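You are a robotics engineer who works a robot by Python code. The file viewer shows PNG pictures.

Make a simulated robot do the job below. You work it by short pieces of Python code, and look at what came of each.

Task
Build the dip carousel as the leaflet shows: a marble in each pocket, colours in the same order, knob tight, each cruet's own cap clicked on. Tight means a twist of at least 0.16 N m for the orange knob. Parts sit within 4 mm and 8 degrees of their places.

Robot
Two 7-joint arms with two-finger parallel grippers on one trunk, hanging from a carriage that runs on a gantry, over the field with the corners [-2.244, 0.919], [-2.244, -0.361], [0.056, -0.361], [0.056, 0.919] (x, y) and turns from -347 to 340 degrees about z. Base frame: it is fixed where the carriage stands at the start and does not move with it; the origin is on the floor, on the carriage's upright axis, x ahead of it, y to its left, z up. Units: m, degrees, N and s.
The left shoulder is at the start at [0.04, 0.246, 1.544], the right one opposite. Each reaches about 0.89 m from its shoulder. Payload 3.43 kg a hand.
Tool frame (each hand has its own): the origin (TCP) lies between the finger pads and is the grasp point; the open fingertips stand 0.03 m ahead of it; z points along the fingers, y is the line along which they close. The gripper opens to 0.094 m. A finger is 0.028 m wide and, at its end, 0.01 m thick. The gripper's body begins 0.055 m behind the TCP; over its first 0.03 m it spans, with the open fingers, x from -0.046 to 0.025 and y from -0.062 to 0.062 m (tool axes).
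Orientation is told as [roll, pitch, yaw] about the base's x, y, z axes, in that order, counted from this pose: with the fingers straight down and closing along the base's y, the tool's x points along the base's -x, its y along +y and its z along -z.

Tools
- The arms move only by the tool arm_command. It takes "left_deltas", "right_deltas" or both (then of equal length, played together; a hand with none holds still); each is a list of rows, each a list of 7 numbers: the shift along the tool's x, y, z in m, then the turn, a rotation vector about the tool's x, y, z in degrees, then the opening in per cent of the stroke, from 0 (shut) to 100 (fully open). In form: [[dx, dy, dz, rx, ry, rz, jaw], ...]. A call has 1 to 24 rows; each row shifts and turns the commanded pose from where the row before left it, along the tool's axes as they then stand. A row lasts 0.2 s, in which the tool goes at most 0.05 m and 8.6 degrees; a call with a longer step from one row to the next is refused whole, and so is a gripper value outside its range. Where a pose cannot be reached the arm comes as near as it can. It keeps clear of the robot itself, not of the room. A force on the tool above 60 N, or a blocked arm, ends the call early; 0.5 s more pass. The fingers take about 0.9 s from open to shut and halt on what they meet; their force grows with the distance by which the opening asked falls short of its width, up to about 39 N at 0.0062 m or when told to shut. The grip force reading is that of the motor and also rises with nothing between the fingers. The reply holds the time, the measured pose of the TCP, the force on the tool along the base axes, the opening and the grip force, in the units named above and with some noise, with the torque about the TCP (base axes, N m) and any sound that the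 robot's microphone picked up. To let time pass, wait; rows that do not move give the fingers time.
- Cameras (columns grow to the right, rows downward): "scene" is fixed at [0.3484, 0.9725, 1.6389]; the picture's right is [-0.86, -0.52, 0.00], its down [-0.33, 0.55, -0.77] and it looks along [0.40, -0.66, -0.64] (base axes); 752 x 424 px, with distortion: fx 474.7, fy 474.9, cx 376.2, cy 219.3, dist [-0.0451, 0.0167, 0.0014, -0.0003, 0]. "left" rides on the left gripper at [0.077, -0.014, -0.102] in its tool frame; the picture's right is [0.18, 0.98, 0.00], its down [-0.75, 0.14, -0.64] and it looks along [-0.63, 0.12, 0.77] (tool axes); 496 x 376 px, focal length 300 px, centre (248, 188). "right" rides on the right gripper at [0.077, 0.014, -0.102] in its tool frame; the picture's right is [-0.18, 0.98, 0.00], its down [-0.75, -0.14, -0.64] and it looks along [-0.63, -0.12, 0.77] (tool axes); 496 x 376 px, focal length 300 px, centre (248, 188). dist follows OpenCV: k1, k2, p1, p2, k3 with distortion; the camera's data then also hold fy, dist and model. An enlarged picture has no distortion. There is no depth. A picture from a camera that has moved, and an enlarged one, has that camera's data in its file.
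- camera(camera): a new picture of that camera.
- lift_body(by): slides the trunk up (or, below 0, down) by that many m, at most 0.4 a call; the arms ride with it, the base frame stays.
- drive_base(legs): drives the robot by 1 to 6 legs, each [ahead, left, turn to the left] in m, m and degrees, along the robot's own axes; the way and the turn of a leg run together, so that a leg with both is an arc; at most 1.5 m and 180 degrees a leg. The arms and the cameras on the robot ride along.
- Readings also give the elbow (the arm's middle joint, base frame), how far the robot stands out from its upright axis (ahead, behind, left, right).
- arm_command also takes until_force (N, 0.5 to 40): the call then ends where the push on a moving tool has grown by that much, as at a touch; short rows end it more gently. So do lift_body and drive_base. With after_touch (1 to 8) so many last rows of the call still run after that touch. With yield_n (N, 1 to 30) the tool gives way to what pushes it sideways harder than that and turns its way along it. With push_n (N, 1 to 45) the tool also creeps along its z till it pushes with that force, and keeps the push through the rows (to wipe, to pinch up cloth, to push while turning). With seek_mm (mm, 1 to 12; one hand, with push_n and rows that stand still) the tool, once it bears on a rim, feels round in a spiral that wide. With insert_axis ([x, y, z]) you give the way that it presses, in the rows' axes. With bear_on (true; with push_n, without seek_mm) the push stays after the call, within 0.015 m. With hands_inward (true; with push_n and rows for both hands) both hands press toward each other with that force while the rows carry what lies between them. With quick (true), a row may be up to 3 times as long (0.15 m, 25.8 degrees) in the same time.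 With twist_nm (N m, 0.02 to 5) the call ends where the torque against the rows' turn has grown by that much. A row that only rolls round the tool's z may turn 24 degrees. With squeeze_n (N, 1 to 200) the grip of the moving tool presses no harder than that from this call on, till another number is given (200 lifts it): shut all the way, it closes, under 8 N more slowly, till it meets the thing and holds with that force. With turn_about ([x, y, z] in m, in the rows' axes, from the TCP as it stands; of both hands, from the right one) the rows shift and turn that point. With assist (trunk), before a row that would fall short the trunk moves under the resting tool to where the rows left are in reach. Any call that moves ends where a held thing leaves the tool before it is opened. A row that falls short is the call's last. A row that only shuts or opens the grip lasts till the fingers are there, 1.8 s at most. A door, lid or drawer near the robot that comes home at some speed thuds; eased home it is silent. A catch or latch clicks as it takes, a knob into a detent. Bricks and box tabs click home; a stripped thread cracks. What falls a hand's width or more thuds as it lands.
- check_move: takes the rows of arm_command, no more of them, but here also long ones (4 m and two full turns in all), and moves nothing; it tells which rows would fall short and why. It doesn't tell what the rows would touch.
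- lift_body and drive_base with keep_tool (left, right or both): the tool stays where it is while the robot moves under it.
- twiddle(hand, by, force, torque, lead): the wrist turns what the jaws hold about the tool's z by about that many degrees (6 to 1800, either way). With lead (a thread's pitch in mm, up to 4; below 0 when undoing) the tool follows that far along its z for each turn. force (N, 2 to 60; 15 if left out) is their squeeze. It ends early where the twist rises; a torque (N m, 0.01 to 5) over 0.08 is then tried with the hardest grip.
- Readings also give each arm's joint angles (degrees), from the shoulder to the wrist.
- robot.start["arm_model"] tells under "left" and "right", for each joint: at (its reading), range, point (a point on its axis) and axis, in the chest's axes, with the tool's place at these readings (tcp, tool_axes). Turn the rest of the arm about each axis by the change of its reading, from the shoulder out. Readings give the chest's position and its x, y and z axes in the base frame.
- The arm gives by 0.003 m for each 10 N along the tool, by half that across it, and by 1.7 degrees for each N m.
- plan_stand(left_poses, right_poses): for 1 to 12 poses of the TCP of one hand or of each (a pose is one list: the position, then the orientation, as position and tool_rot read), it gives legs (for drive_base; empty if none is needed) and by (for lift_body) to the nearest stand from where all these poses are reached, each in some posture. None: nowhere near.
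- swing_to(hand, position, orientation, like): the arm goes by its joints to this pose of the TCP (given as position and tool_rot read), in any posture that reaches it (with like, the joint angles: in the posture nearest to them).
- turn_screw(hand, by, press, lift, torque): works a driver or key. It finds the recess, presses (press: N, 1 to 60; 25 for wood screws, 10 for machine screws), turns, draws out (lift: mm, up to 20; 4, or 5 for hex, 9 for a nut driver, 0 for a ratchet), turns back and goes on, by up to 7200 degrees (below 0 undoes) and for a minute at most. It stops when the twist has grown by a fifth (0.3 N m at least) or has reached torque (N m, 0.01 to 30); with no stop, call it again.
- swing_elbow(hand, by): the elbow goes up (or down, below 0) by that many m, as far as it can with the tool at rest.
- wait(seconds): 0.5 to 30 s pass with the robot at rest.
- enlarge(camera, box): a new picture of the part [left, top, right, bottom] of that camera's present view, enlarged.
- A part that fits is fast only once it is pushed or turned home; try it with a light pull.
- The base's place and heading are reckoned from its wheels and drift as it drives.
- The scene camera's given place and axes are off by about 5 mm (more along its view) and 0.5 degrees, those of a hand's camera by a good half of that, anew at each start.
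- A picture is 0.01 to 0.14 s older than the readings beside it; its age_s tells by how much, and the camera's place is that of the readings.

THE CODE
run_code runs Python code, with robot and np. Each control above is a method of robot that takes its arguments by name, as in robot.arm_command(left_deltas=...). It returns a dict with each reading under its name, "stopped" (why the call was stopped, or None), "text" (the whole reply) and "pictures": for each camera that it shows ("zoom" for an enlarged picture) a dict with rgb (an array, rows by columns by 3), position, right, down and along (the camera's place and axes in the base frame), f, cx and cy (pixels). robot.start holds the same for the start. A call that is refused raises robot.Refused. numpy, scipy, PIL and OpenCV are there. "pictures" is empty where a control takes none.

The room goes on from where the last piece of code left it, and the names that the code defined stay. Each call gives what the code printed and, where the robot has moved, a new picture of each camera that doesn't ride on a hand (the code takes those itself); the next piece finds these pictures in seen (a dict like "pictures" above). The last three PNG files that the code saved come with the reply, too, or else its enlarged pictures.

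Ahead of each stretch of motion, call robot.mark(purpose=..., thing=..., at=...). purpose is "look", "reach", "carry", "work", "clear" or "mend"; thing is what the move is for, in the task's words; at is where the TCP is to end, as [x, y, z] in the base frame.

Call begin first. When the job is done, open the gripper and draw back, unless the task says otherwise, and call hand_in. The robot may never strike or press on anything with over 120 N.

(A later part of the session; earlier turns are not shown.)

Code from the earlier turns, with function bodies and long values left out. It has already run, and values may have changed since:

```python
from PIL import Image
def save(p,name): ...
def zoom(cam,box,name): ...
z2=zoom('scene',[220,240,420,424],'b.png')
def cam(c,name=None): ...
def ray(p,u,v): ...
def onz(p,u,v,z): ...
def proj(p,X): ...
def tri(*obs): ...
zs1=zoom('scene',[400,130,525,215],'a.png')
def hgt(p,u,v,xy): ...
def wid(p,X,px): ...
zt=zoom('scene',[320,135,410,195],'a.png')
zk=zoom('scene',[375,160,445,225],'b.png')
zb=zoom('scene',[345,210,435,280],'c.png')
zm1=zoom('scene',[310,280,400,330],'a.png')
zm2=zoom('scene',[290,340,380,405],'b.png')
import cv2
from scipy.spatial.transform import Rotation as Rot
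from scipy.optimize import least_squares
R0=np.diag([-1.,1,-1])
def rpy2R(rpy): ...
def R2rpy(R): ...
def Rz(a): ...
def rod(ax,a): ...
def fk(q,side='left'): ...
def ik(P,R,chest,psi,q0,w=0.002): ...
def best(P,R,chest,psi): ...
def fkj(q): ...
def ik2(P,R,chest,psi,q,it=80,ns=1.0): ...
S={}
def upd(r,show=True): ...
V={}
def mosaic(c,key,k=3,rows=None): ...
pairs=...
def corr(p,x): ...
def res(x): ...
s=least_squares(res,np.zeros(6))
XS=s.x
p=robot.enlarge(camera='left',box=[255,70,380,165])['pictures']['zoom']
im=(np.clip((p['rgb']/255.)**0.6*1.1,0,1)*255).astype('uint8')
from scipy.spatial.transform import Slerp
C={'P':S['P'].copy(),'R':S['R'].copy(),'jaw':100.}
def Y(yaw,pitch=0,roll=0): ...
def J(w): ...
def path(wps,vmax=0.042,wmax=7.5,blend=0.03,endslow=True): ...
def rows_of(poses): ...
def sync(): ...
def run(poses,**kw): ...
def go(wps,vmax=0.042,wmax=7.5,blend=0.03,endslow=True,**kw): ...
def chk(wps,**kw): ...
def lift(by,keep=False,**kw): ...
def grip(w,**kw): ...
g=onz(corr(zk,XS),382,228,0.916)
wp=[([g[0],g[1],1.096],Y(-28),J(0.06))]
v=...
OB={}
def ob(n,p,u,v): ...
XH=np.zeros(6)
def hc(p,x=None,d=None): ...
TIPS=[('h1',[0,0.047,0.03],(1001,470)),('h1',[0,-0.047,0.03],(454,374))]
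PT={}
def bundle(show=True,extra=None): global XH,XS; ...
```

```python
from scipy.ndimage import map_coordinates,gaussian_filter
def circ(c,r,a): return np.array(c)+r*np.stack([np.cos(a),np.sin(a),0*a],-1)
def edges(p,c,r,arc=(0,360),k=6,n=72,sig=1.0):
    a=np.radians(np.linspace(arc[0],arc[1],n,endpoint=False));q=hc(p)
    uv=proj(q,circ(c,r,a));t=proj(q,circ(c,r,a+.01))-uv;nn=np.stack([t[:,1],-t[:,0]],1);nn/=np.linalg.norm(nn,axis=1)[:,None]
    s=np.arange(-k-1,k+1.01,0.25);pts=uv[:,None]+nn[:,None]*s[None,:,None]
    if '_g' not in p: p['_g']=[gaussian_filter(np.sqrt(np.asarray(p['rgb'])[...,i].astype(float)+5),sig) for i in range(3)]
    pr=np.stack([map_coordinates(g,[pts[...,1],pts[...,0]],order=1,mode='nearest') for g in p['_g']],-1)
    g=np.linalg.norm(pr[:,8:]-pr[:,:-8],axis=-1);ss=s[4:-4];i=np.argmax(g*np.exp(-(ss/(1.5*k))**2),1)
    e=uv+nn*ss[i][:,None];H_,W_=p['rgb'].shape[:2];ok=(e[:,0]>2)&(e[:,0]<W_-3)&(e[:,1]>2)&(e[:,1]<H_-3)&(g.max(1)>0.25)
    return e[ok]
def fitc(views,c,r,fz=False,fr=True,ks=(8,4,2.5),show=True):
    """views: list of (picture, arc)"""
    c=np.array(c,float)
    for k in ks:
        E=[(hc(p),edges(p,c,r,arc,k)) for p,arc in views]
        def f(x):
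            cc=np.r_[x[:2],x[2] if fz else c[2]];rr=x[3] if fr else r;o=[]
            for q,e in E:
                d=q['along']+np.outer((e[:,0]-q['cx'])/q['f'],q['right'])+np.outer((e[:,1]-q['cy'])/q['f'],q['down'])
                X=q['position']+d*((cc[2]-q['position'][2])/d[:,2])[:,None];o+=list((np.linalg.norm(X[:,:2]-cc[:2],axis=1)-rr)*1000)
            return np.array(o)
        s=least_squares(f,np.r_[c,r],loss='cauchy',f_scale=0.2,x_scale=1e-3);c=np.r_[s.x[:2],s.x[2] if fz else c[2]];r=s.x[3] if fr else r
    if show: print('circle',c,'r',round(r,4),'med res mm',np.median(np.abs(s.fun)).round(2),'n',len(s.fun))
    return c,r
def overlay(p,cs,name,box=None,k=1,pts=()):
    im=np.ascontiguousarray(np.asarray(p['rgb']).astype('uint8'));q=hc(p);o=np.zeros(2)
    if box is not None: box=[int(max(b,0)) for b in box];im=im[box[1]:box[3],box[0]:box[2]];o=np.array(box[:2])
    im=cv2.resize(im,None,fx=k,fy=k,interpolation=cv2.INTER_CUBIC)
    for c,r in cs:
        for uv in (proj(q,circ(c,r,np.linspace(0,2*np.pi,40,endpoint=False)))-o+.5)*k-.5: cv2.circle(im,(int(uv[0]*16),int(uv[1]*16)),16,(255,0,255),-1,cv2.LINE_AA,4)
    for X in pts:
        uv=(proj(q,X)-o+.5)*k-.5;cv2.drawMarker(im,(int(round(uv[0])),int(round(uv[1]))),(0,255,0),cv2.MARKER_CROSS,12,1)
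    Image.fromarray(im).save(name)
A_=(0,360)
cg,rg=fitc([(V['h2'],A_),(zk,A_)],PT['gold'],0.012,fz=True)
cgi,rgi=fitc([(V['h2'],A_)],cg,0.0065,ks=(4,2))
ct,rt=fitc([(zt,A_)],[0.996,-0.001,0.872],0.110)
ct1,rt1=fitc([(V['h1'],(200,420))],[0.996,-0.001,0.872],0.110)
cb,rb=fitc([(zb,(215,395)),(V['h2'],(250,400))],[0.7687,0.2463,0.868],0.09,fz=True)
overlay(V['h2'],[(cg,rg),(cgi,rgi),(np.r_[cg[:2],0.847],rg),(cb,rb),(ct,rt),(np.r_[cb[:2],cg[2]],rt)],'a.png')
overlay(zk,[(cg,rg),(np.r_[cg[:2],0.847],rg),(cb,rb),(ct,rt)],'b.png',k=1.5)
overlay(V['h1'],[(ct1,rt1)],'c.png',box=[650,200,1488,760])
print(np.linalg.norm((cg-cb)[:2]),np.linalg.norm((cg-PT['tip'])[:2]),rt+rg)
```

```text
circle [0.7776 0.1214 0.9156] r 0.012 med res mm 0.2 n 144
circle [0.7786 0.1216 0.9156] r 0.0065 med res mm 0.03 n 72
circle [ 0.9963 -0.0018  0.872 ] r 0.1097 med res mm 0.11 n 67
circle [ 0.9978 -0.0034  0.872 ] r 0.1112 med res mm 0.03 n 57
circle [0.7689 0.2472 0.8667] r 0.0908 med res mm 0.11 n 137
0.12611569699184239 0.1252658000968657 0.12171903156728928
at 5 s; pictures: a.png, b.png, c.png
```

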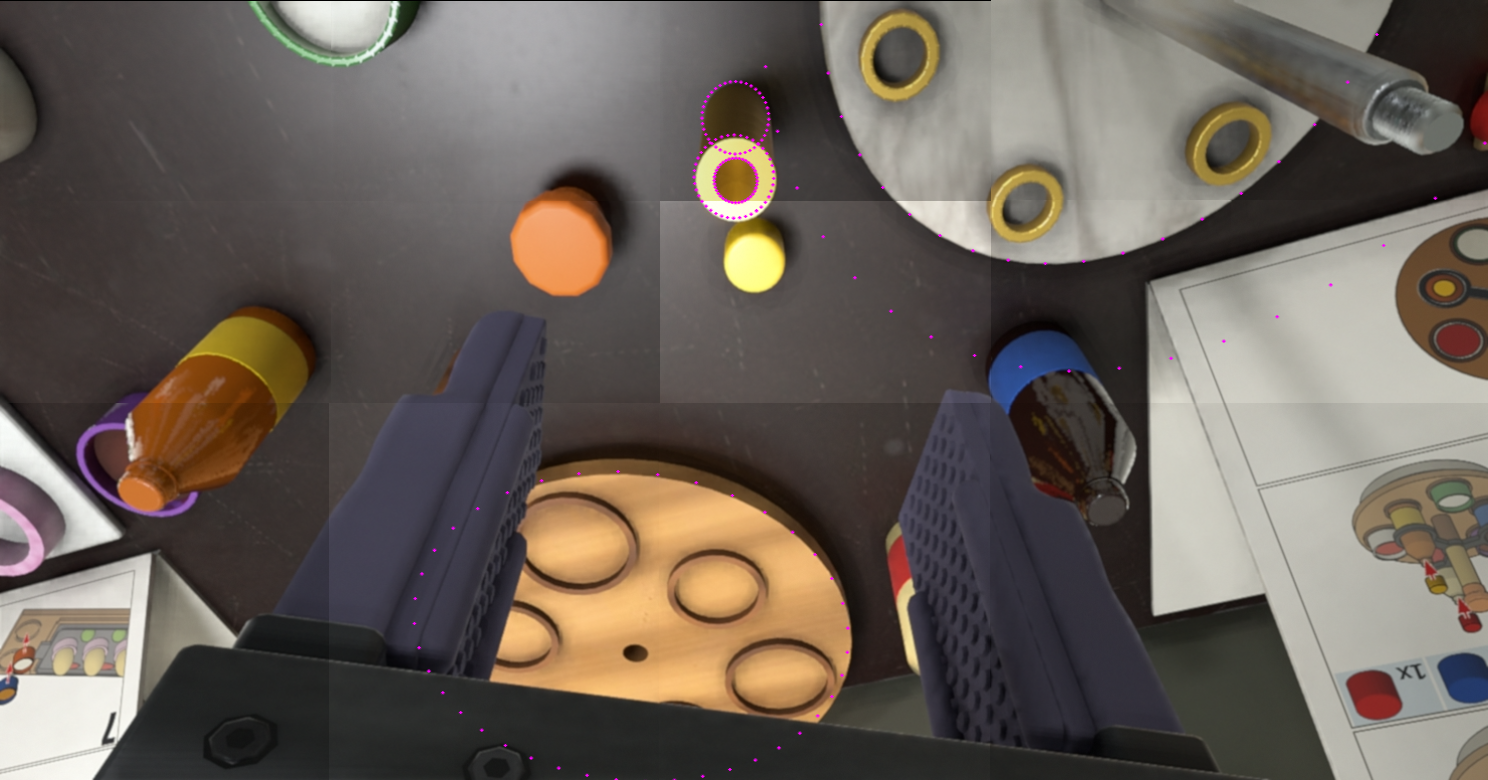

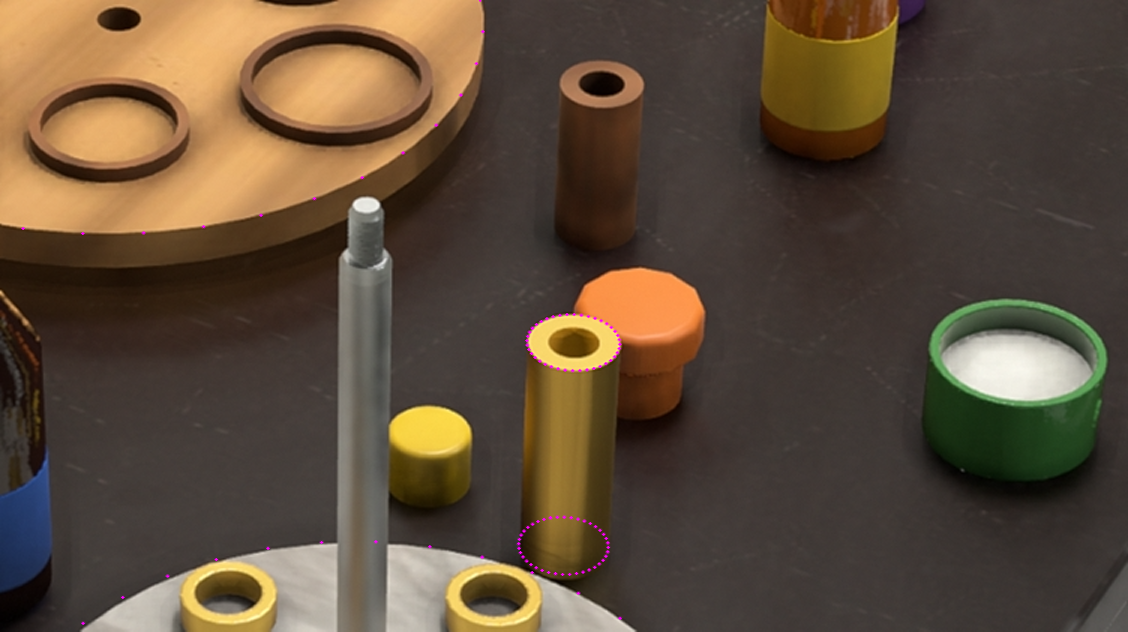

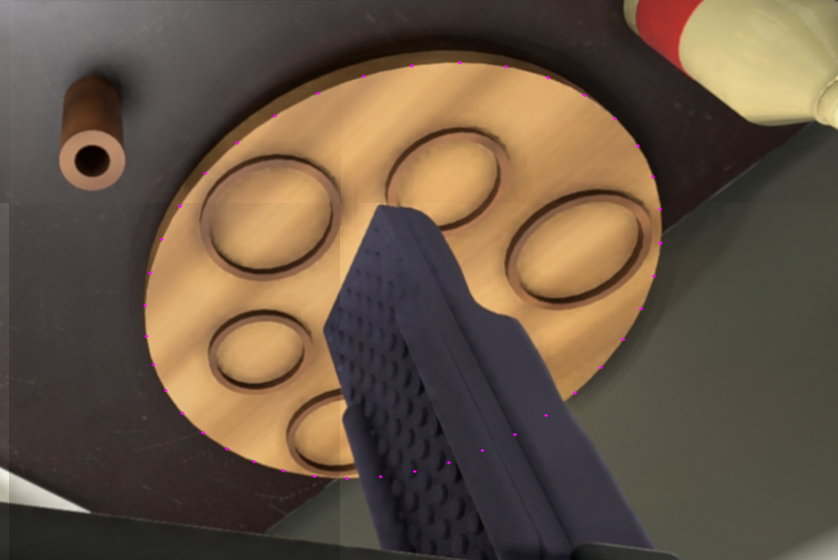

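```python
zw=zoom('scene',[385,20,535,150],'a.png')
p,r_,pts,_=fkj(S['q']);Rc=Rz(S['psi']);W_=(Rc@pts.T).T+S['chest'];print(W_, Rc@p+S['chest'])
im=cv2.resize(np.asarray(zw['rgb']).astype('uint8'),None,fx=2,fy=2,interpolation=cv2.INTER_CUBIC);im=(np.clip((im/255.)**0.6,0,1)*255).astype('uint8');q=hc(zw)
for X in W_[3:]:
    for dz in (0,-0.03,-0.05,0.03,0.05):
        uv=proj(q,X+[0,0,dz])*2;cv2.circle(im,(int(uv[0]),int(uv[1])),4 if dz==0 else 2,(255,0,0),-1)
for X in ([0,0,0],[-0.046,0,-0.07],[-0.046,0,-0.11],[0.025,0.05,-0.055],[0.025,-0.05,-0.055],[0.077,-0.014,-0.102]):
    uv=proj(q,S['P']+S['R']@np.array(X))*2;cv2.circle(im,(int(uv[0]),int(uv[1])),3,(0,255,0),-1)
Image.fromarray(im).save('a.png');print(wid(q,W_[4],100)/2)
for n,(p,u,v_,z) in dict(m1=(zm1,194,186,.859),m2=(zm1,319.5,258,.859),m3=(zm1,484,152,.859),m4=(zm2,316,241,.859),m5=(zm2,518.5,139,.8535),m6=(zb,534,357,.8535)).items():
    PT[n]=onz(hc(p),u,v_,z);ob(n,p,u,v_);print(n,PT[n])
```

```text
{'position': array([0.3484, 0.9725, 1.6389]), 'right': array([-0.8554, -0.518 ,  0.    ]), 'down': array([-0.3329,  0.5497, -0.7662]), 'along': array([ 0.3969, -0.6554, -0.6426]), 'f': 1504.6, 'cx': 106.9, 'cy': 640.4, 'age_s': 0.102} (421, 752, 3)
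[[0.2213 0.1019 1.5441]
 [0.2871 0.1336 1.5441]
 [0.3191 0.1406 1.4479]
 [0.4232 0.1505 1.2328]
 [0.7012 0.0989 1.2669]
 [0.7729 0.1228 1.2873]
 [0.773  0.1228 1.2323]] [0.7734 0.123  1.0973]
0.03149529597718448
m1 [0.777  0.4671 0.859 ]
m2 [0.7369 0.4699 0.859 ]
m3 [0.7198 0.42   0.859 ]
m4 [0.6866 0.6198 0.859 ]
m5 [0.6572 0.5591 0.8535]
m6 [0.6723 0.2879 0.8535]
at 5 s; pictures: a.png
```

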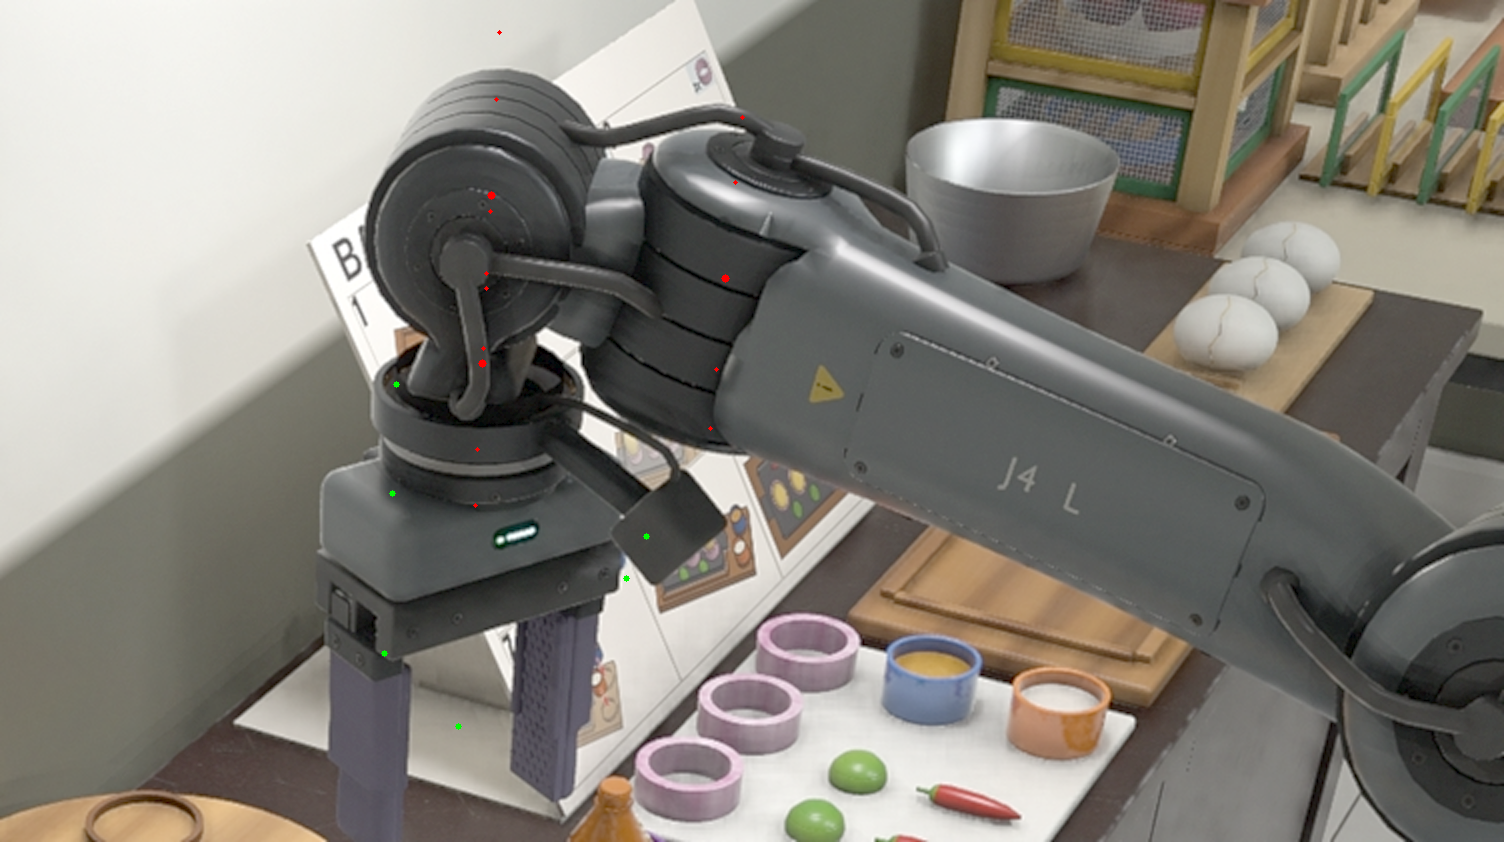

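```python
m=PT['m6']
robot.mark(purpose='reach',thing='marble',at=[float(m[0]),float(m[1]),0.878])
wp=[([m[0],m[1],1.075],Y(-28),J(0.036))]
wp=[([0.70,0.19,1.094],None,J(0.05))]+wp
chk(wp)
```

```text
every row is in reach
at 5 s; pictures: scene
```

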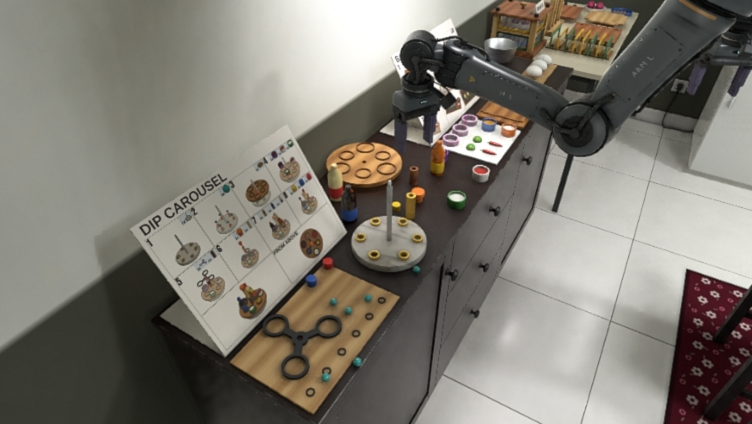

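```python
go([([m[0],m[1],1.075],Y(-28),J(0.036))])
v=mosaic('left','h3',3,rows=260);save(v,'a.png')
lift(-0.124)
v=mosaic('left','h4',3,rows=260);save(v,'b.png')
for k,v in V.items(): print(k,v['tR'].T@(v['position']-v['tP']),v['tR'].T@v['along'],v['tR'].T@v['right'])
```

```text
t 7.3 stop None P [0.6717 0.2884 1.0755] rot [0.2, -0.1, -27.8] F [-1.3, 0.3, -0.1] T [-0.02, -0.01, 0.03] w 0.0407 gf 0.1 q [  -4.8    5.5   77.5   99.1   24.3 -104.5  -64.6] elb [0.3379, 0.1822, 1.2093] chest [0.048  0.0625 1.5441] {}
   rows 6 err mm [-0.6  0.5  0.5] deg [ 0.13 -0.18  0.2 ]
    ["left joints allow a turn about the tool's z of: [170.0, -30.0]"]
t 9.4 stop None P [0.6721 0.2874 0.9514] rot [0.2, -0.1, -27.8] F [-0.1, -0.5, 0.3] T [0.0, 0.0, 0.0] w 0.036 gf 0.0 q [  -5.5    5.9   76.3   98.7   27.9 -104.5  -66.9] elb [0.3366, 0.1854, 1.0886] chest [0.0488 0.0638 1.4197] {}
   err mm [-0.2 -0.5  0.4]
h1 [ 0.0782 -0.0149 -0.1001] [-0.6306  0.119   0.767 ] [ 0.185   0.9828 -0.0004]
h2 [ 0.0786 -0.0146 -0.0985] [-0.6313  0.1171  0.7667] [ 0.1823  0.9832 -0.0002]
h3 [ 0.0785 -0.0138 -0.0993] [-0.6317  0.1174  0.7662] [0.1837 0.983  0.0008]
h4 [ 0.0772 -0.014  -0.0994] [-0.6318  0.1174  0.7662] [0.1847 0.9828 0.0017]
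at 9 s; pictures: scene, a.png, b.png
```

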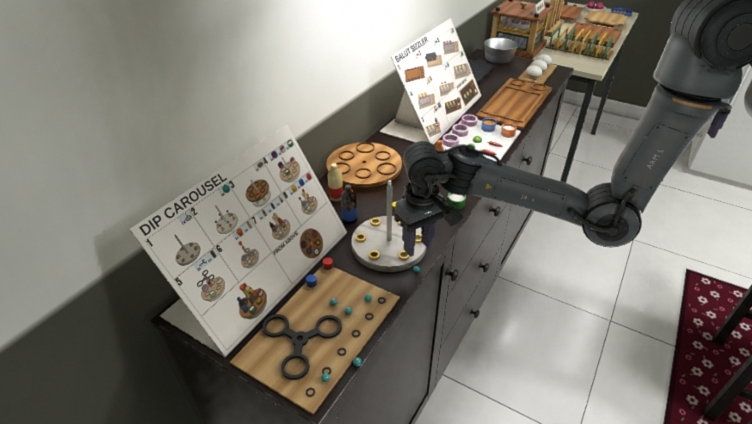

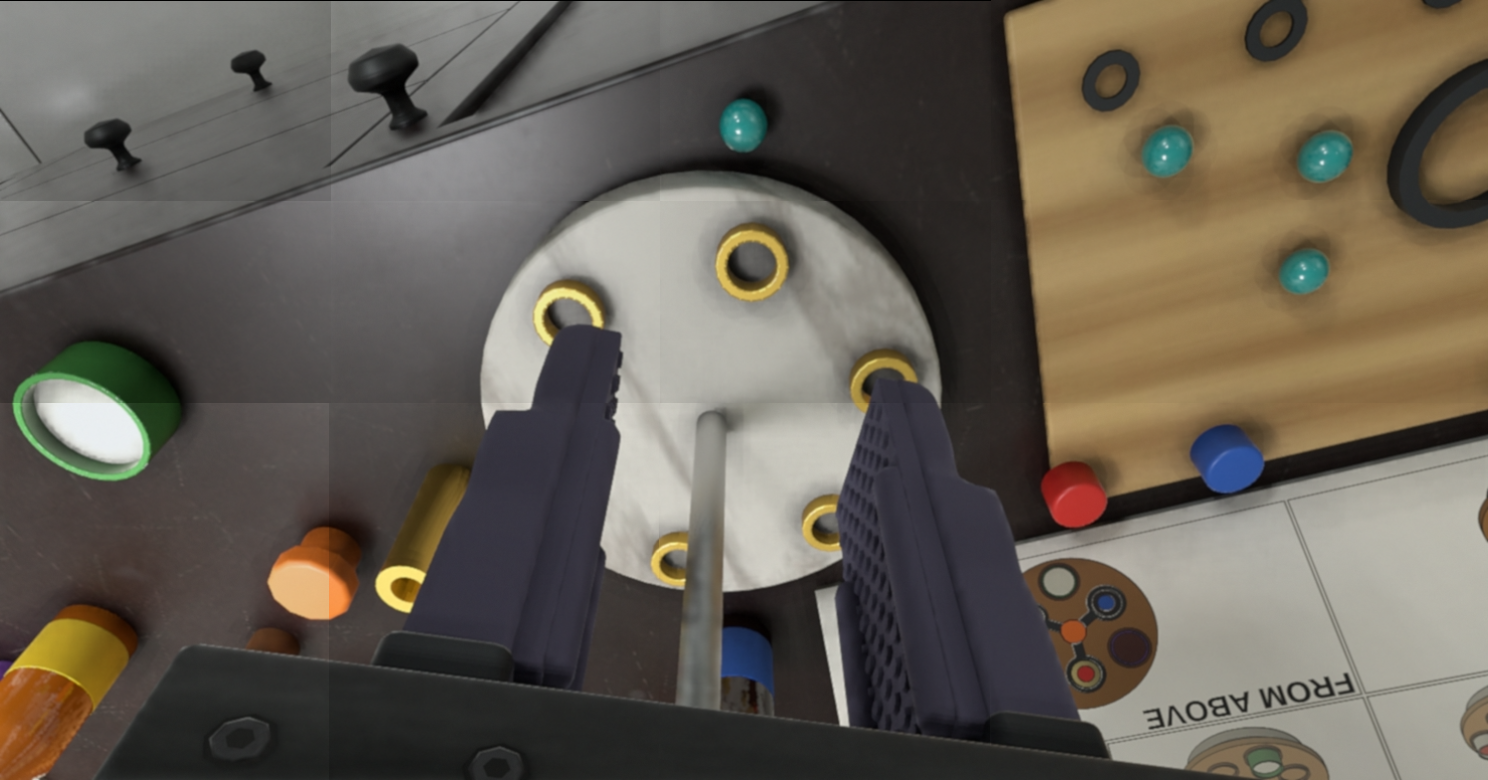

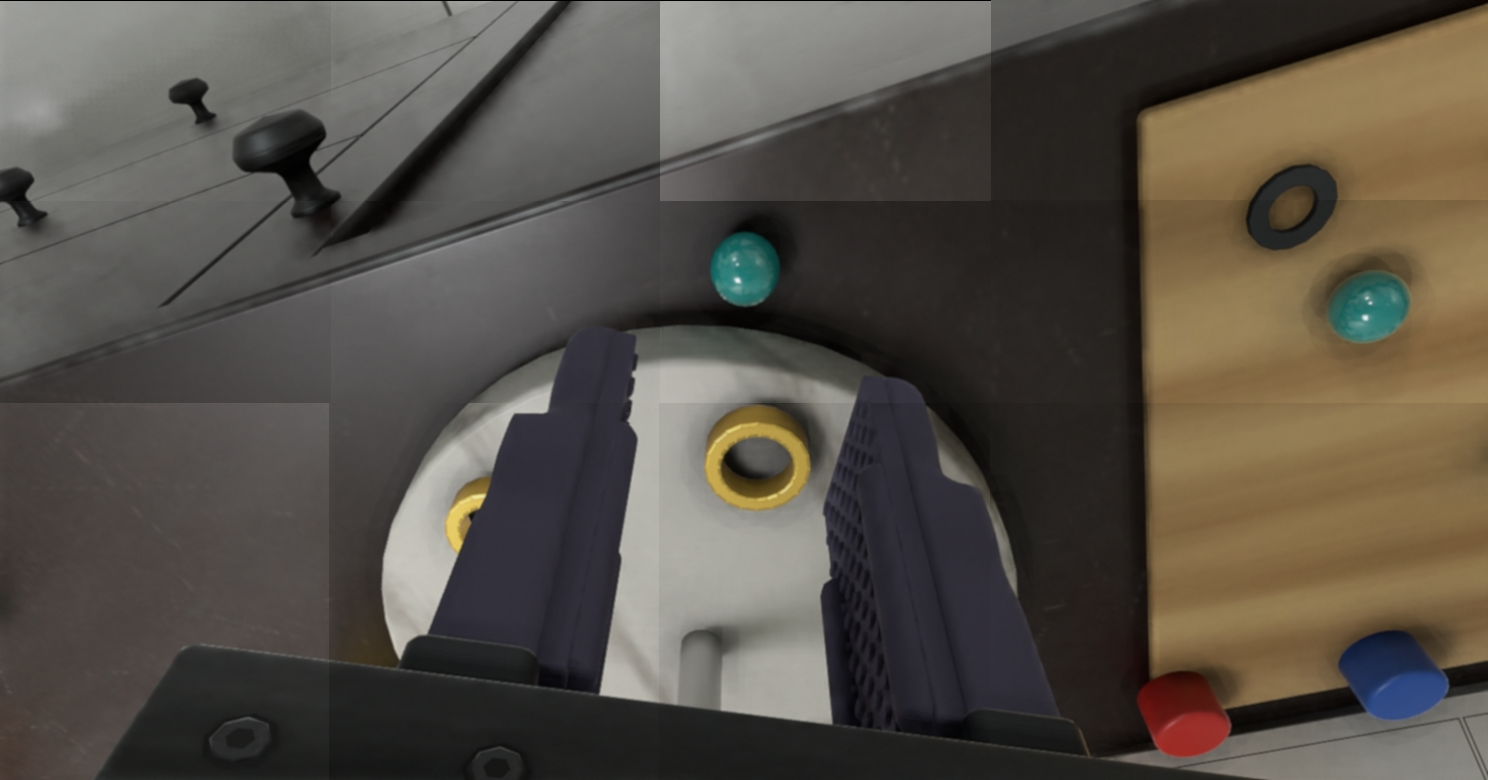

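```python
def marbles(p,minA=150):
    im=np.asarray(p['rgb']).astype(float);m=((im[...,1]-im[...,0])>22)&((im[...,2]-im[...,0])>16)&(im[...,1]>im[...,2]-12)&((im[...,1]-im[...,2])<0.6*(im[...,1]-im[...,0]))
    m=cv2.morphologyEx(m.astype('uint8'),cv2.MORPH_OPEN,np.ones((3,3),'uint8'));cs,_=cv2.findContours(m,cv2.RETR_EXTERNAL,cv2.CHAIN_APPROX_NONE);out=[]
    for c in cs:
        if cv2.contourArea(c)<minA: continue
        h=cv2.convexHull(c)[:,0].astype(float);d=np.c_[(h[:,0]-p['cx'])/p['f'],(h[:,1]-p['cy'])/p['f'],np.ones(len(h))];d/=np.linalg.norm(d,axis=1)[:,None]
        n=np.linalg.lstsq(d,np.ones(len(d)),rcond=None)[0];ang=np.arccos(1/np.linalg.norm(n))
        out.append((p['cx']+p['f']*n[0]/n[2],p['cy']+p['f']*n[1]/n[2],ang))
    return out
def addm(k,names):
    p=V[k] if isinstance(k,str) else k;ms=marbles(p)
    for n in names:
        uv=proj(hc(p),PT[n]);b=min(ms,key=lambda a:np.hypot(a[0]-uv[0],a[1]-uv[1]));ob(n,p,b[0],b[1])
        print(n,np.round(b[:2],1),'pred',uv.round(1),'dia',round(2*np.sin(b[2])*np.linalg.norm(PT[n]-hc(p)['position']),4))
for n in ('m1','m2','m3','m4','m5','m6'): OB[n]=[]
addm(zm1,['m1','m2','m3']);addm(zm2,['m4','m5']);addm(zb,['m6']);addm('h3',['m1','m2','m3','m6']);addm('h4',['m3','m6'])
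for n,a in dict(p150=(752,265),p210=(569,317),p90=(884,383),rcap=(1076,502),bcap=(1230,467),green=(82,426),knob=(311,587),w1=(1111,81),w2=(1276,30)).items(): ob(n,'h3',*a)
for n,a in dict(p150=(757,465),rcap=(1192,727),bcap=(1401,692),w1=(1292,207)).items(): ob(n,'h4',*a)
for n,a in dict(p150=(zb,459,266),p210=(zb,541,164),p90=(zb,280,264),w1=(zm1,598.5,169),w2=(zm1,495,303),rcap=(z2,395,47),bcap=(z2,357,85),green=(zk,677,235)).items(): ob(n,*a)
del OB['bc2']
bundle()
print(V['h3']['position']-V['h4']['position'],V['h3']['along']-V['h4']['along'])
```

```text
m1 [195.1 181.5] pred [194.  185.9] dia 0.0135
m2 [319.4 255.2] pred [319.5 257.9] dia 0.0139
m3 [485.2 148.3] pred [484.  151.9] dia 0.0137
m4 [316.4 240.3] pred [316.  240.9] dia 0.0145
m5 [519.3 139.8] pred [518.5 138.9] dia 0.0154
m6 [535.  357.1] pred [534.  356.9] dia 0.0154
m1 [1303.5  271.6] pred [1292.9  273. ] dia 0.0144
m2 [1324.5  156.8] pred [1311.3  159.1] dia 0.0145
m3 [1166.7  151.6] pred [1155.5  154. ] dia 0.0144
m6 [742.6 125.2] pred [735.6 128.9] dia 0.0159
m3 [1368.2  308. ] pred [1356.9  304.9] dia 0.0143
m6 [744.4 268.7] pred [738.9 267.3] dia 0.0159
XS [ 0.0083  0.0064  0.0002  0.3968 -0.3403 -0.1478] XH [ 0.0012  0.0011 -0.0029  0.1408  0.0128 -0.0595] rms 0.45
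knob [0.7927 0.0504 0.8759] [0.4, 0.2, 0.7, 1.0]
brown [ 0.8412 -0.0171  0.8927] [0.4, 0.5]
white [ 0.6863 -0.1366  0.8713] [0.3, 0.5]
ycr [ 0.8059 -0.0995  0.9478] [1.0, 1.2, 1.4]
r180 [0.919  0.0002 0.8782] [1.0, 1.0]
r120 [0.9639 0.0541 0.8784] [0.8, 2.0, 1.5]
r240 [ 0.9646 -0.0547  0.8778] [0.0, 0.0]
bcorner [ 0.6679 -0.2216  0.8497] [0.3, 0.5]
lcorner [ 0.8817 -0.2161  0.8495] [1.3, 2.7, 0.8]
gold [0.7783 0.1211 0.9144] [0.3, 0.4]
ycap [0.824  0.1138 0.8612] [0.0, 0.0]
bcr [0.9054 0.2125 0.9535] [0.6, 0.6]
tip [0.7693 0.2471 1.0387] [0.1, 0.2]
p270 [0.769  0.1786 0.8741] [0.1, 0.2]
p330 [0.828  0.2125 0.8742] [0.5, 0.6]
p30 [0.8284 0.2804 0.8748] [0.6, 0.7]
hole [ 0.9965 -0.0016  0.8731] [2.1, 1.7]
r60 [1.0414 0.0637 0.8698] [0.3, 0.2]
l1corner [0.8829 0.2606 0.8492] [0.6, 0.7]
m1 [0.7773 0.4691 0.8609] [0.0, 0.0]
m2 [0.7373 0.4724 0.8605] [0.1, 0.1]
m3 [0.7201 0.4221 0.8605] [0.6, 0.3, 0.6]
m6 [0.6727 0.2893 0.8529] [0.8, 0.5, 0.7]
p150 [0.7107 0.2808 0.875 ] [0.8, 0.6, 0.4]
p210 [0.7101 0.2131 0.8746] [0.5, 0.6]
p90 [0.7691 0.3153 0.8754] [1.5, 1.6]
rcap [0.8523 0.3827 0.8675] [1.6, 1.6, 1.4]
bcap [0.8531 0.4438 0.8678] [0.5, 0.2, 1.6]
green [0.6998 0.0018 0.8626] [1.1, 1.4]
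w1 [0.6951 0.4076 0.8527] [0.6, 0.1, 0.4]
w2 [0.6954 0.4578 0.8529] [0.7, 0.6]
[[ 0.0004  0.0003 -0.0001  0.0526 -0.0599 -0.0165]
 [-0.0003 -0.0001  0.     -0.0387  0.0625 -0.0108]
 [ 0.0002 -0.0005  0.0001 -0.0603 -0.0252  0.0496]
 [-0.0004  0.0003  0.      0.0274  0.0041 -0.0223]]
[-0.0015  0.0018  0.124 ] [-0.0001  0.0001  0.    ]
at 9 s; pictures: none, as the robot has not moved
```

```python
MS=[(v['tR'].T@(v['position']-v['tP']),v['tR'].T@np.array([v['right'],v['down'],v['along']]).T) for v in V.values()]
def pose(p=None,add=True):
    if p is None: p=cam('left')
    B=np.array([p['right'],p['down'],p['along']]).T
    if add: MS.append((S['R'].T@(p['position']-S['P']),S['R'].T@B))
    Rm=Rot.from_matrix(np.array([m[1] for m in MS])).mean().as_matrix();R=Rot.from_matrix(B@Rm.T).as_matrix()
    return p['position']-R@np.mean([m[0] for m in MS],0),R
P,R=pose(V['h4'],False);print(P,R2rpy(R),C['P'])
mk=onz(hc(V['h4']),744.4,268.7,0.853);print(mk)
off=C['P']-P
tgt=mk+C['R']@np.array([0.004,0,0])+off
go([([tgt[0],tgt[1],0.905],),([tgt[0],tgt[1],0.883],)],vmax=0.03)
ps=[(C['P']-[0,0,0.002*i],C['R'],C['jaw']) for i in range(1,7)]
ps.append((ps[-1][0]+[0,0,0.0028],C['R'],C['jaw']))
run(ps,until_force=2.5,after_touch=1)
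P,R=pose();print(P,R2rpy(R))
v=mosaic('left','h5',3,rows=260);save(v,'a.png')
```

```text
[0.6731 0.2872 0.9515] [  0.1368  -0.1409 -27.7569] [0.6723 0.2879 0.951 ]
[0.6733 0.2889 0.853 ]
t 10.6 stop None P [0.6694 0.2929 0.883 ] rot [0.1, -0.1, -27.8] F [0.1, 0.1, 0.0] T [-0.01, 0.01, -0.01] w 0.036 gf 0.0 q [ -0.6   4.4  80.8  88.7  26.1 -93.1 -70.4] elb [0.3379, 0.1583, 1.0839] chest [0.0488 0.0638 1.4196] {}
   rows 4 err mm [0.4 1.5 0. ] deg [ 0.04 -0.14  0.2 ]
    ["left joints allow a turn about the tool's z of: [190.0, -290.0]"]
t 12.5 stop None P [0.6685 0.2915 0.8831] rot [0.2, -0.1, -27.8] F [-0.3, 0.7, 0.6] T [0.01, -0.01, 0.0] w 0.036 gf 0.1 q [ -0.6   4.1  80.8  89.   26.  -93.  -70.3] elb [0.3398, 0.1592, 1.0842] chest [0.0488 0.0639 1.4196] {}
   rows 7 err mm [-0.5  0.1  9.3] deg [ 0.13 -0.18  0.2 ]
    ["left joints allow a turn about the tool's z of: [190.0, -290.0]", 'a touch in row 4; it went on from row 7']
[0.6685 0.292  0.8836] [  0.2135  -0.1852 -27.7863]
at 12 s; pictures: scene, a.png
```

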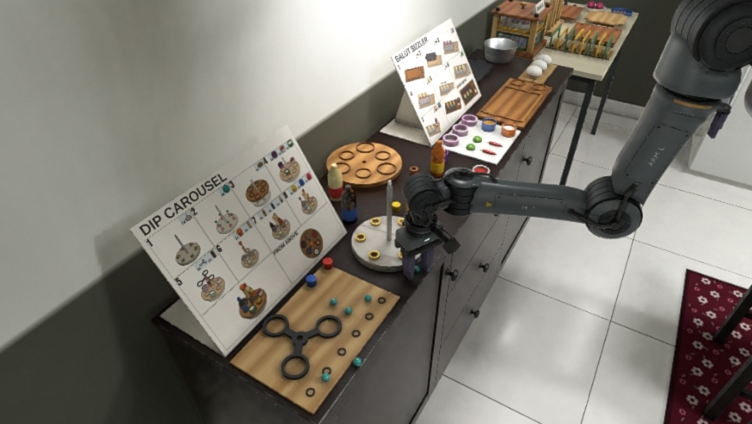

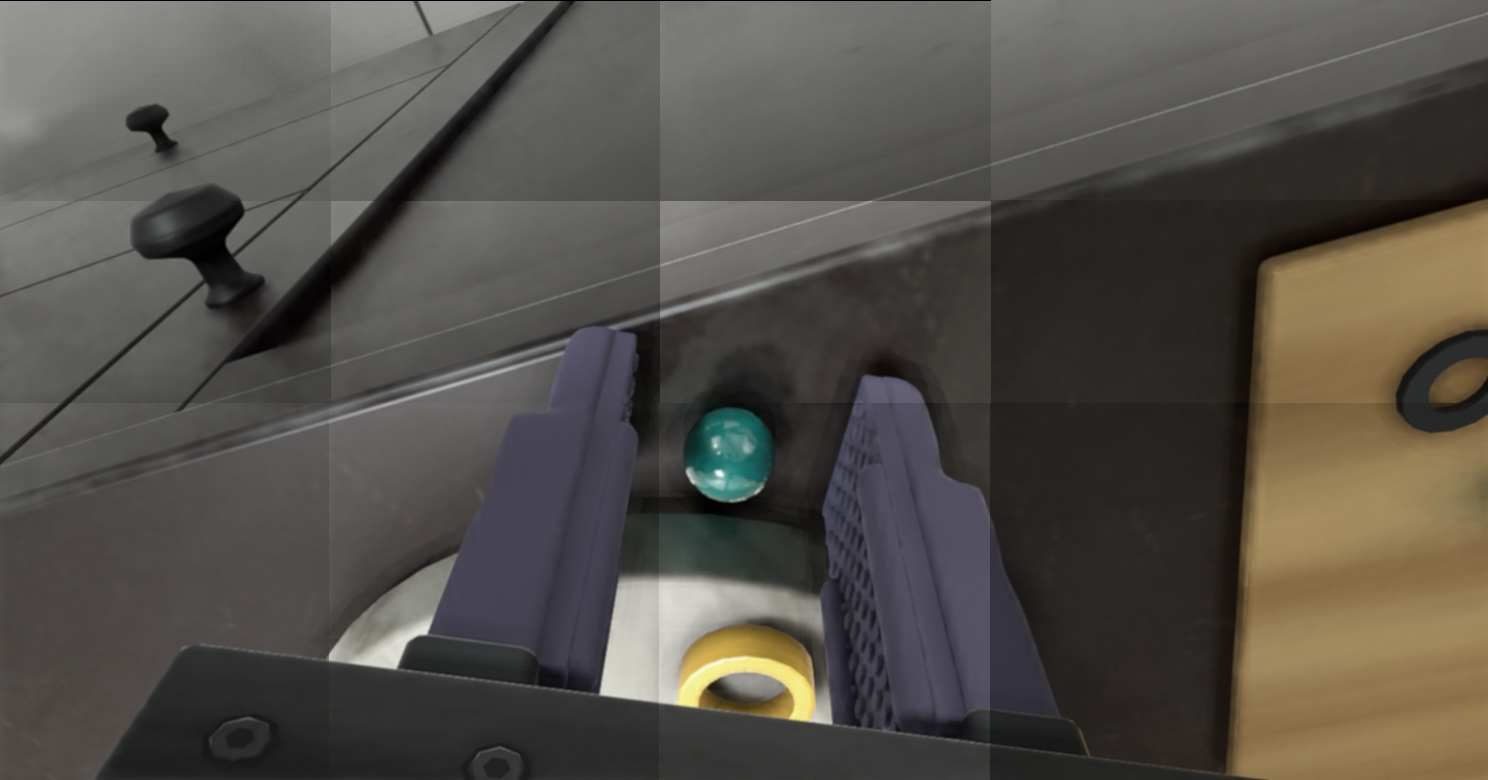

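```python
C['P']=P.copy()+off*np.array([1,1,0]);C['P'][:2]=tgt[:2]
def toolcam(p):
    q=hc(p);P,R=pose(p,False);q=dict(q);q['position']=R.T@(q['position']-P)
    for k in('right','down','along'):q[k]=R.T@q[k]
    return q
def shifted(q,d): q=dict(q);q['position']=q['position']+np.array(d);return q
tc=toolcam(V['h5']);print(tc['position'])
print('right near corner',tri((shifted(tc,[0,-0.047,0]),1030,407),(shifted(tc,[0,-0.018,0]),865,378)))
print('right far corner',tri((shifted(tc,[0,-0.047,0]),975,527),(shifted(tc,[0,-0.018,0]),825,512)))
print('left near corner',tri((shifted(tc,[0,0.047,0]),453,303),(shifted(tc,[0,0.018,0]),636,336)))
addm('h5',['m6']);print(tri(*[(hc(p),u,v) for p,u,v in OB['m6'][1:]]),tri(*[(hc(p),u,v) for p,u,v in OB['m6'][2:]]))
z=zoom('left',[170,95,320,190],'a.png')
z=zoom('scene',[385,235,445,285],'b.png')
```

```text
[ 0.0794 -0.0132 -0.1023]
right near corner (array([0.0122, 0.0017, 0.0323]), [0.0, 0.0])
right far corner (array([-0.0151,  0.0018,  0.0325]), [0.0008, 0.0008])
left near corner (array([ 0.0124, -0.0005,  0.0331]), [0.0001, 0.0001])
m6 [729.6 454.2] pred [726.9 450.4] dia 0.0157
(array([0.6716, 0.29  , 0.8564]), [0.0005, 0.0008, 0.0003]) (array([0.6734, 0.2892, 0.8531]), [0.0004, 0.0004])
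{'position': array([0.5922, 0.3157, 0.9827]), 'right': array([0.2955, 0.9554, 0.0026]), 'down': array([ 0.7292, -0.2272,  0.6455]), 'along': array([ 0.6172, -0.1888, -0.7638]), 'f': 993.0, 'cx': 257.9, 'cy': 338.5, 'age_s': 0.046} (376, 496, 3)
{'position': array([0.3484, 0.9725, 1.6389]), 'right': array([-0.8554, -0.518 ,  0.    ]), 'down': array([-0.3329,  0.5497, -0.7662]), 'along': array([ 0.3969, -0.6554, -0.6426]), 'f': 3991.7, 'cx': 49.0, 'cy': -132.3, 'age_s': 0.068} (421, 752, 3)
at 12 s; pictures: a.png, b.png
```

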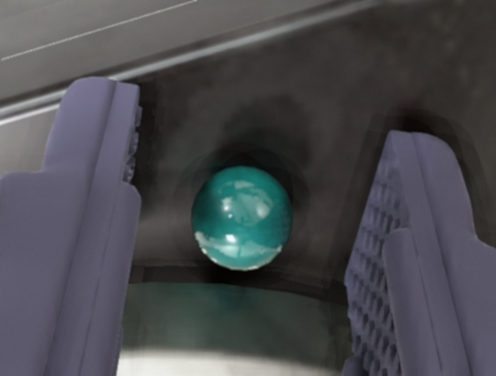

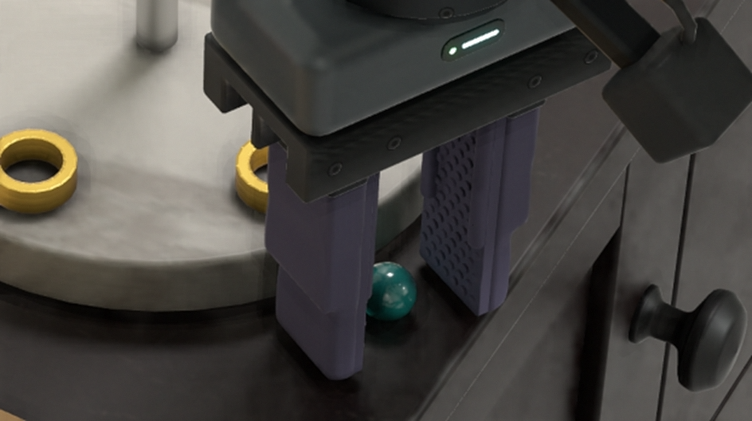

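```python
grip(0,squeeze_n=15)
v=mosaic('left','h6',3,rows=260);save(v,'a.png');pose(v)
TIPS=[('h1',[0.0137,0.048,0.0305],(1030,407)),('h1',[0.0137,-0.048,0.0305],(453,303)),('h1',[-0.0137,0.048,0.0305],(975,527)),
      ('h5',[0.0137,0.019,0.0305],(865,378)),('h5',[0.0137,-0.019,0.0305],(636,336)),('h5',[-0.0137,0.019,0.0305],(825,512))]*4
for k in V: V[k]['tP'],V[k]['tR']=pose(V[k],False)
ob('w1','h5',1461,381)
bundle()
tc=toolcam(V['h6']);print(tc['position'],marbles(V['h6']))
```

```text
t 14.0 stop None P [0.6689 0.291  0.8831] rot [0.2, -0.1, -27.8] F [-0.2, 0.0, 0.2] T [0.0, -0.02, 0.01] w 0.0148 gf 9.6 q [ -0.6   4.2  80.6  89.   26.  -93.  -70.1] elb [0.3398, 0.1592, 1.0842] chest [0.0488 0.0639 1.4196] {}
   rows 1 err mm [-0.1 -0.4 -0.5] deg [ 0.13 -0.18  0.2 ]
    ["left joints allow a turn about the tool's z of: [190.0, -290.0]"]
XS [ 0.0073  0.0042  0.0005  0.4019 -0.3179 -0.0809] XH [ 0.0008  0.0011 -0.0044  0.1475  0.0468 -0.0888] rms 0.41
knob [0.7915 0.0509 0.8777] [0.4, 0.2, 0.9, 1.2]
brown [ 0.8399 -0.0162  0.8946] [0.4, 0.5]
white [ 0.6855 -0.1355  0.8734] [0.3, 0.4]
ycr [ 0.8048 -0.0986  0.9496] [0.9, 1.2, 1.5]
r180 [0.9176 0.0011 0.8801] [1.0, 1.0]
r120 [0.9623 0.0548 0.8802] [0.8, 1.9, 1.6]
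r240 [ 0.9631 -0.0538  0.8796] [0.0, 0.0]
bcorner [ 0.6672 -0.2203  0.8519] [0.3, 0.4]
lcorner [ 0.8804 -0.2147  0.8514] [1.2, 2.6, 0.8]
gold [0.7771 0.1214 0.9161] [0.3, 0.4]
ycap [0.8226 0.1142 0.863 ] [0.0, 0.1]
bcr [0.9038 0.2127 0.9551] [0.6, 0.7]
tip [0.7679 0.2471 1.0402] [0.1, 0.2]
p270 [0.7677 0.1788 0.876 ] [0.1, 0.1]
p330 [0.8265 0.2127 0.8761] [0.5, 0.7]
p30 [0.8268 0.2804 0.8767] [0.5, 0.7]
hole [ 0.9949 -0.0008  0.8748] [2.1, 1.7]
r60 [1.0397 0.0645 0.8716] [0.2, 0.2]
l1corner [0.8813 0.2608 0.8512] [0.7, 0.7]
m1 [0.7754 0.4688 0.8632] [0.0, 0.1]
m2 [0.7355 0.4722 0.8629] [0.1, 0.1]
m3 [0.7185 0.4219 0.8629] [0.6, 0.4, 0.6]
m6 [0.6713 0.2896 0.8557] [1.1, 0.5, 0.4, 0.5]
p150 [0.7092 0.2812 0.8774] [0.7, 0.4, 0.3]
p210 [0.7086 0.2137 0.8771] [0.6, 0.6]
p90 [0.7674 0.3156 0.8777] [1.6, 1.7]
rcap [0.8503 0.3828 0.8697] [1.7, 1.7, 1.4]
bcap [0.8511 0.4438 0.87  ] [0.4, 0.3, 1.7]
green [0.6982 0.0043 0.866 ] [1.1, 1.4]
w1 [0.6935 0.4075 0.8552] [0.7, 0.6, 0.3, 0.5]
w2 [0.6937 0.4575 0.8553] [0.8, 0.6]
[[ 0.0003  0.0002 -0.0001  0.0416 -0.0457 -0.0236]
 [-0.0003  0.     -0.     -0.0264  0.0623  0.0028]
 [ 0.0002 -0.0004  0.0002 -0.0571 -0.0275  0.0565]
 [-0.0003  0.0005  0.0003  0.0411 -0.0084 -0.0103]
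 [ 0.0001 -0.0003 -0.0003 -0.0128  0.0058 -0.023 ]
 [ 0.      0.      0.     -0.      0.     -0.    ]]
[ 0.0805 -0.0139 -0.1038] [(np.float64(740.6764430247596), np.float64(450.89075462666375), np.float64(0.045888742601311504))]
at 14 s; pictures: scene, a.png
```

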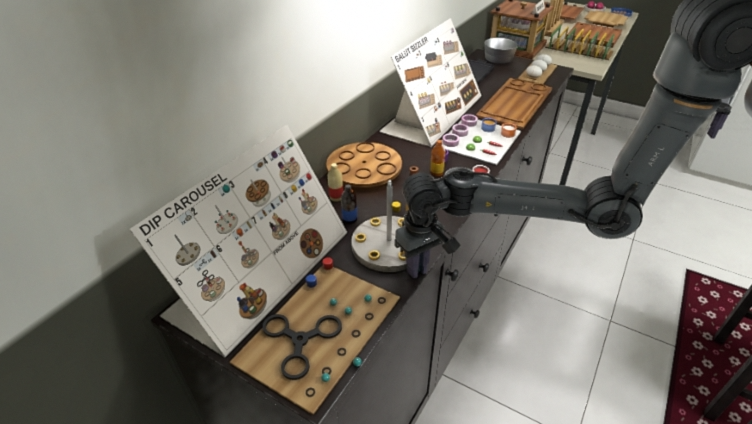

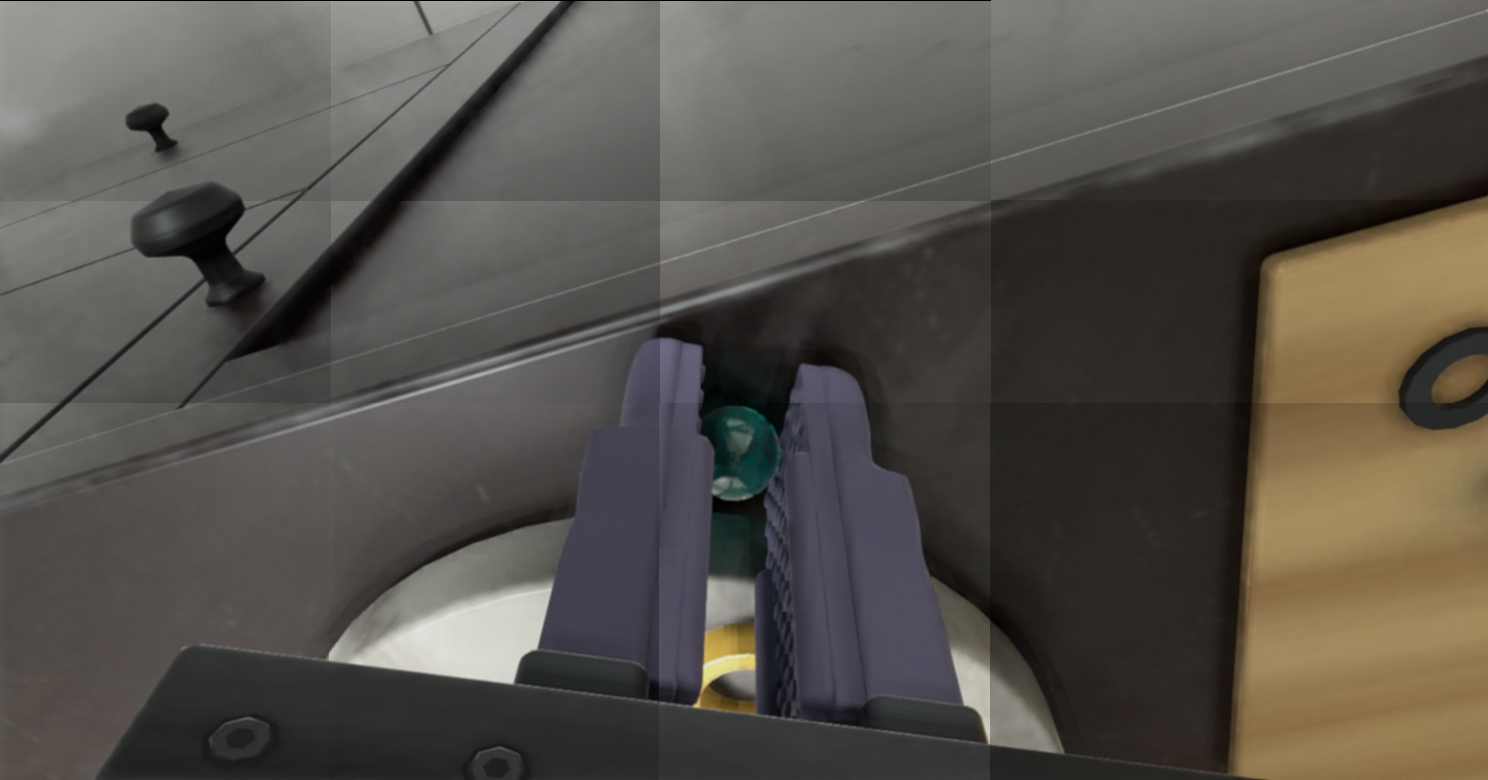

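```python
def intool(p,u,v,z):
    return onz(toolcam(p),u,v,z)
mo=intool(V['h6'],735.5,452,0.027);print(mo)
def cmdoff():
    P,R=pose();return C['P']-P
def place_marble_target(pk,R,mo): 
    t=PT[pk]-R@np.array([mo[0],0,0]);return t
t=place_marble_target('p150',C['R'],mo)+cmdoff();print(t)
robot.mark(purpose='carry',thing='marble',at=[float(t[0]),float(t[1]),0.911])
go([([C['P'][0],C['P'][1],0.928],),([t[0],t[1],0.928],),([t[0],t[1],0.9115],)],vmax=0.02,blend=0.012)
print(pose()[0]);z=zoom('left',[170,95,320,210],'a.png');z=zoom('scene',[370,225,440,280],'b.png')
```

```text
[-0.0025  0.0002  0.027 ]
[0.7076 0.2829 0.8766]
t 15.6 stop None P [0.7073 0.2843 0.9109] rot [0.2, -0.1, -27.8] F [1.2, -0.6, 0.3] T [0.02, 0.0, -0.01] w 0.0149 gf 14.5 q [ -0.6  10.   77.3  86.5  25.6 -96.5 -66.5] elb [0.3706, 0.1719, 1.0897] chest [0.0488 0.0639 1.4196] {}
   rows 6 err mm [-0.3  1.4 -0.6] deg [ 0.13 -0.18  0.2 ]
    ["left joints allow a turn about the tool's z of: [190.0, -280.0]"]
[0.7083 0.2844 0.9097]
{'position': array([0.632 , 0.3079, 1.0092]), 'right': array([0.2934, 0.956 , 0.0019]), 'down': array([ 0.7302, -0.2253,  0.645 ]), 'along': array([ 0.617 , -0.1878, -0.7642]), 'f': 981.8, 'cx': 257.8, 'cy': 304.1, 'age_s': 0.036} (376, 496, 3)
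{'position': array([0.3484, 0.9725, 1.6389]), 'right': array([-0.8554, -0.518 ,  0.    ]), 'down': array([-0.3329,  0.5497, -0.7662]), 'along': array([ 0.3969, -0.6554, -0.6426]), 'f': 3628.2, 'cx': 155.4, 'cy': -43.7, 'age_s': 0.091} (421, 752, 3)
at 16 s; pictures: scene, a.png, b.png
```

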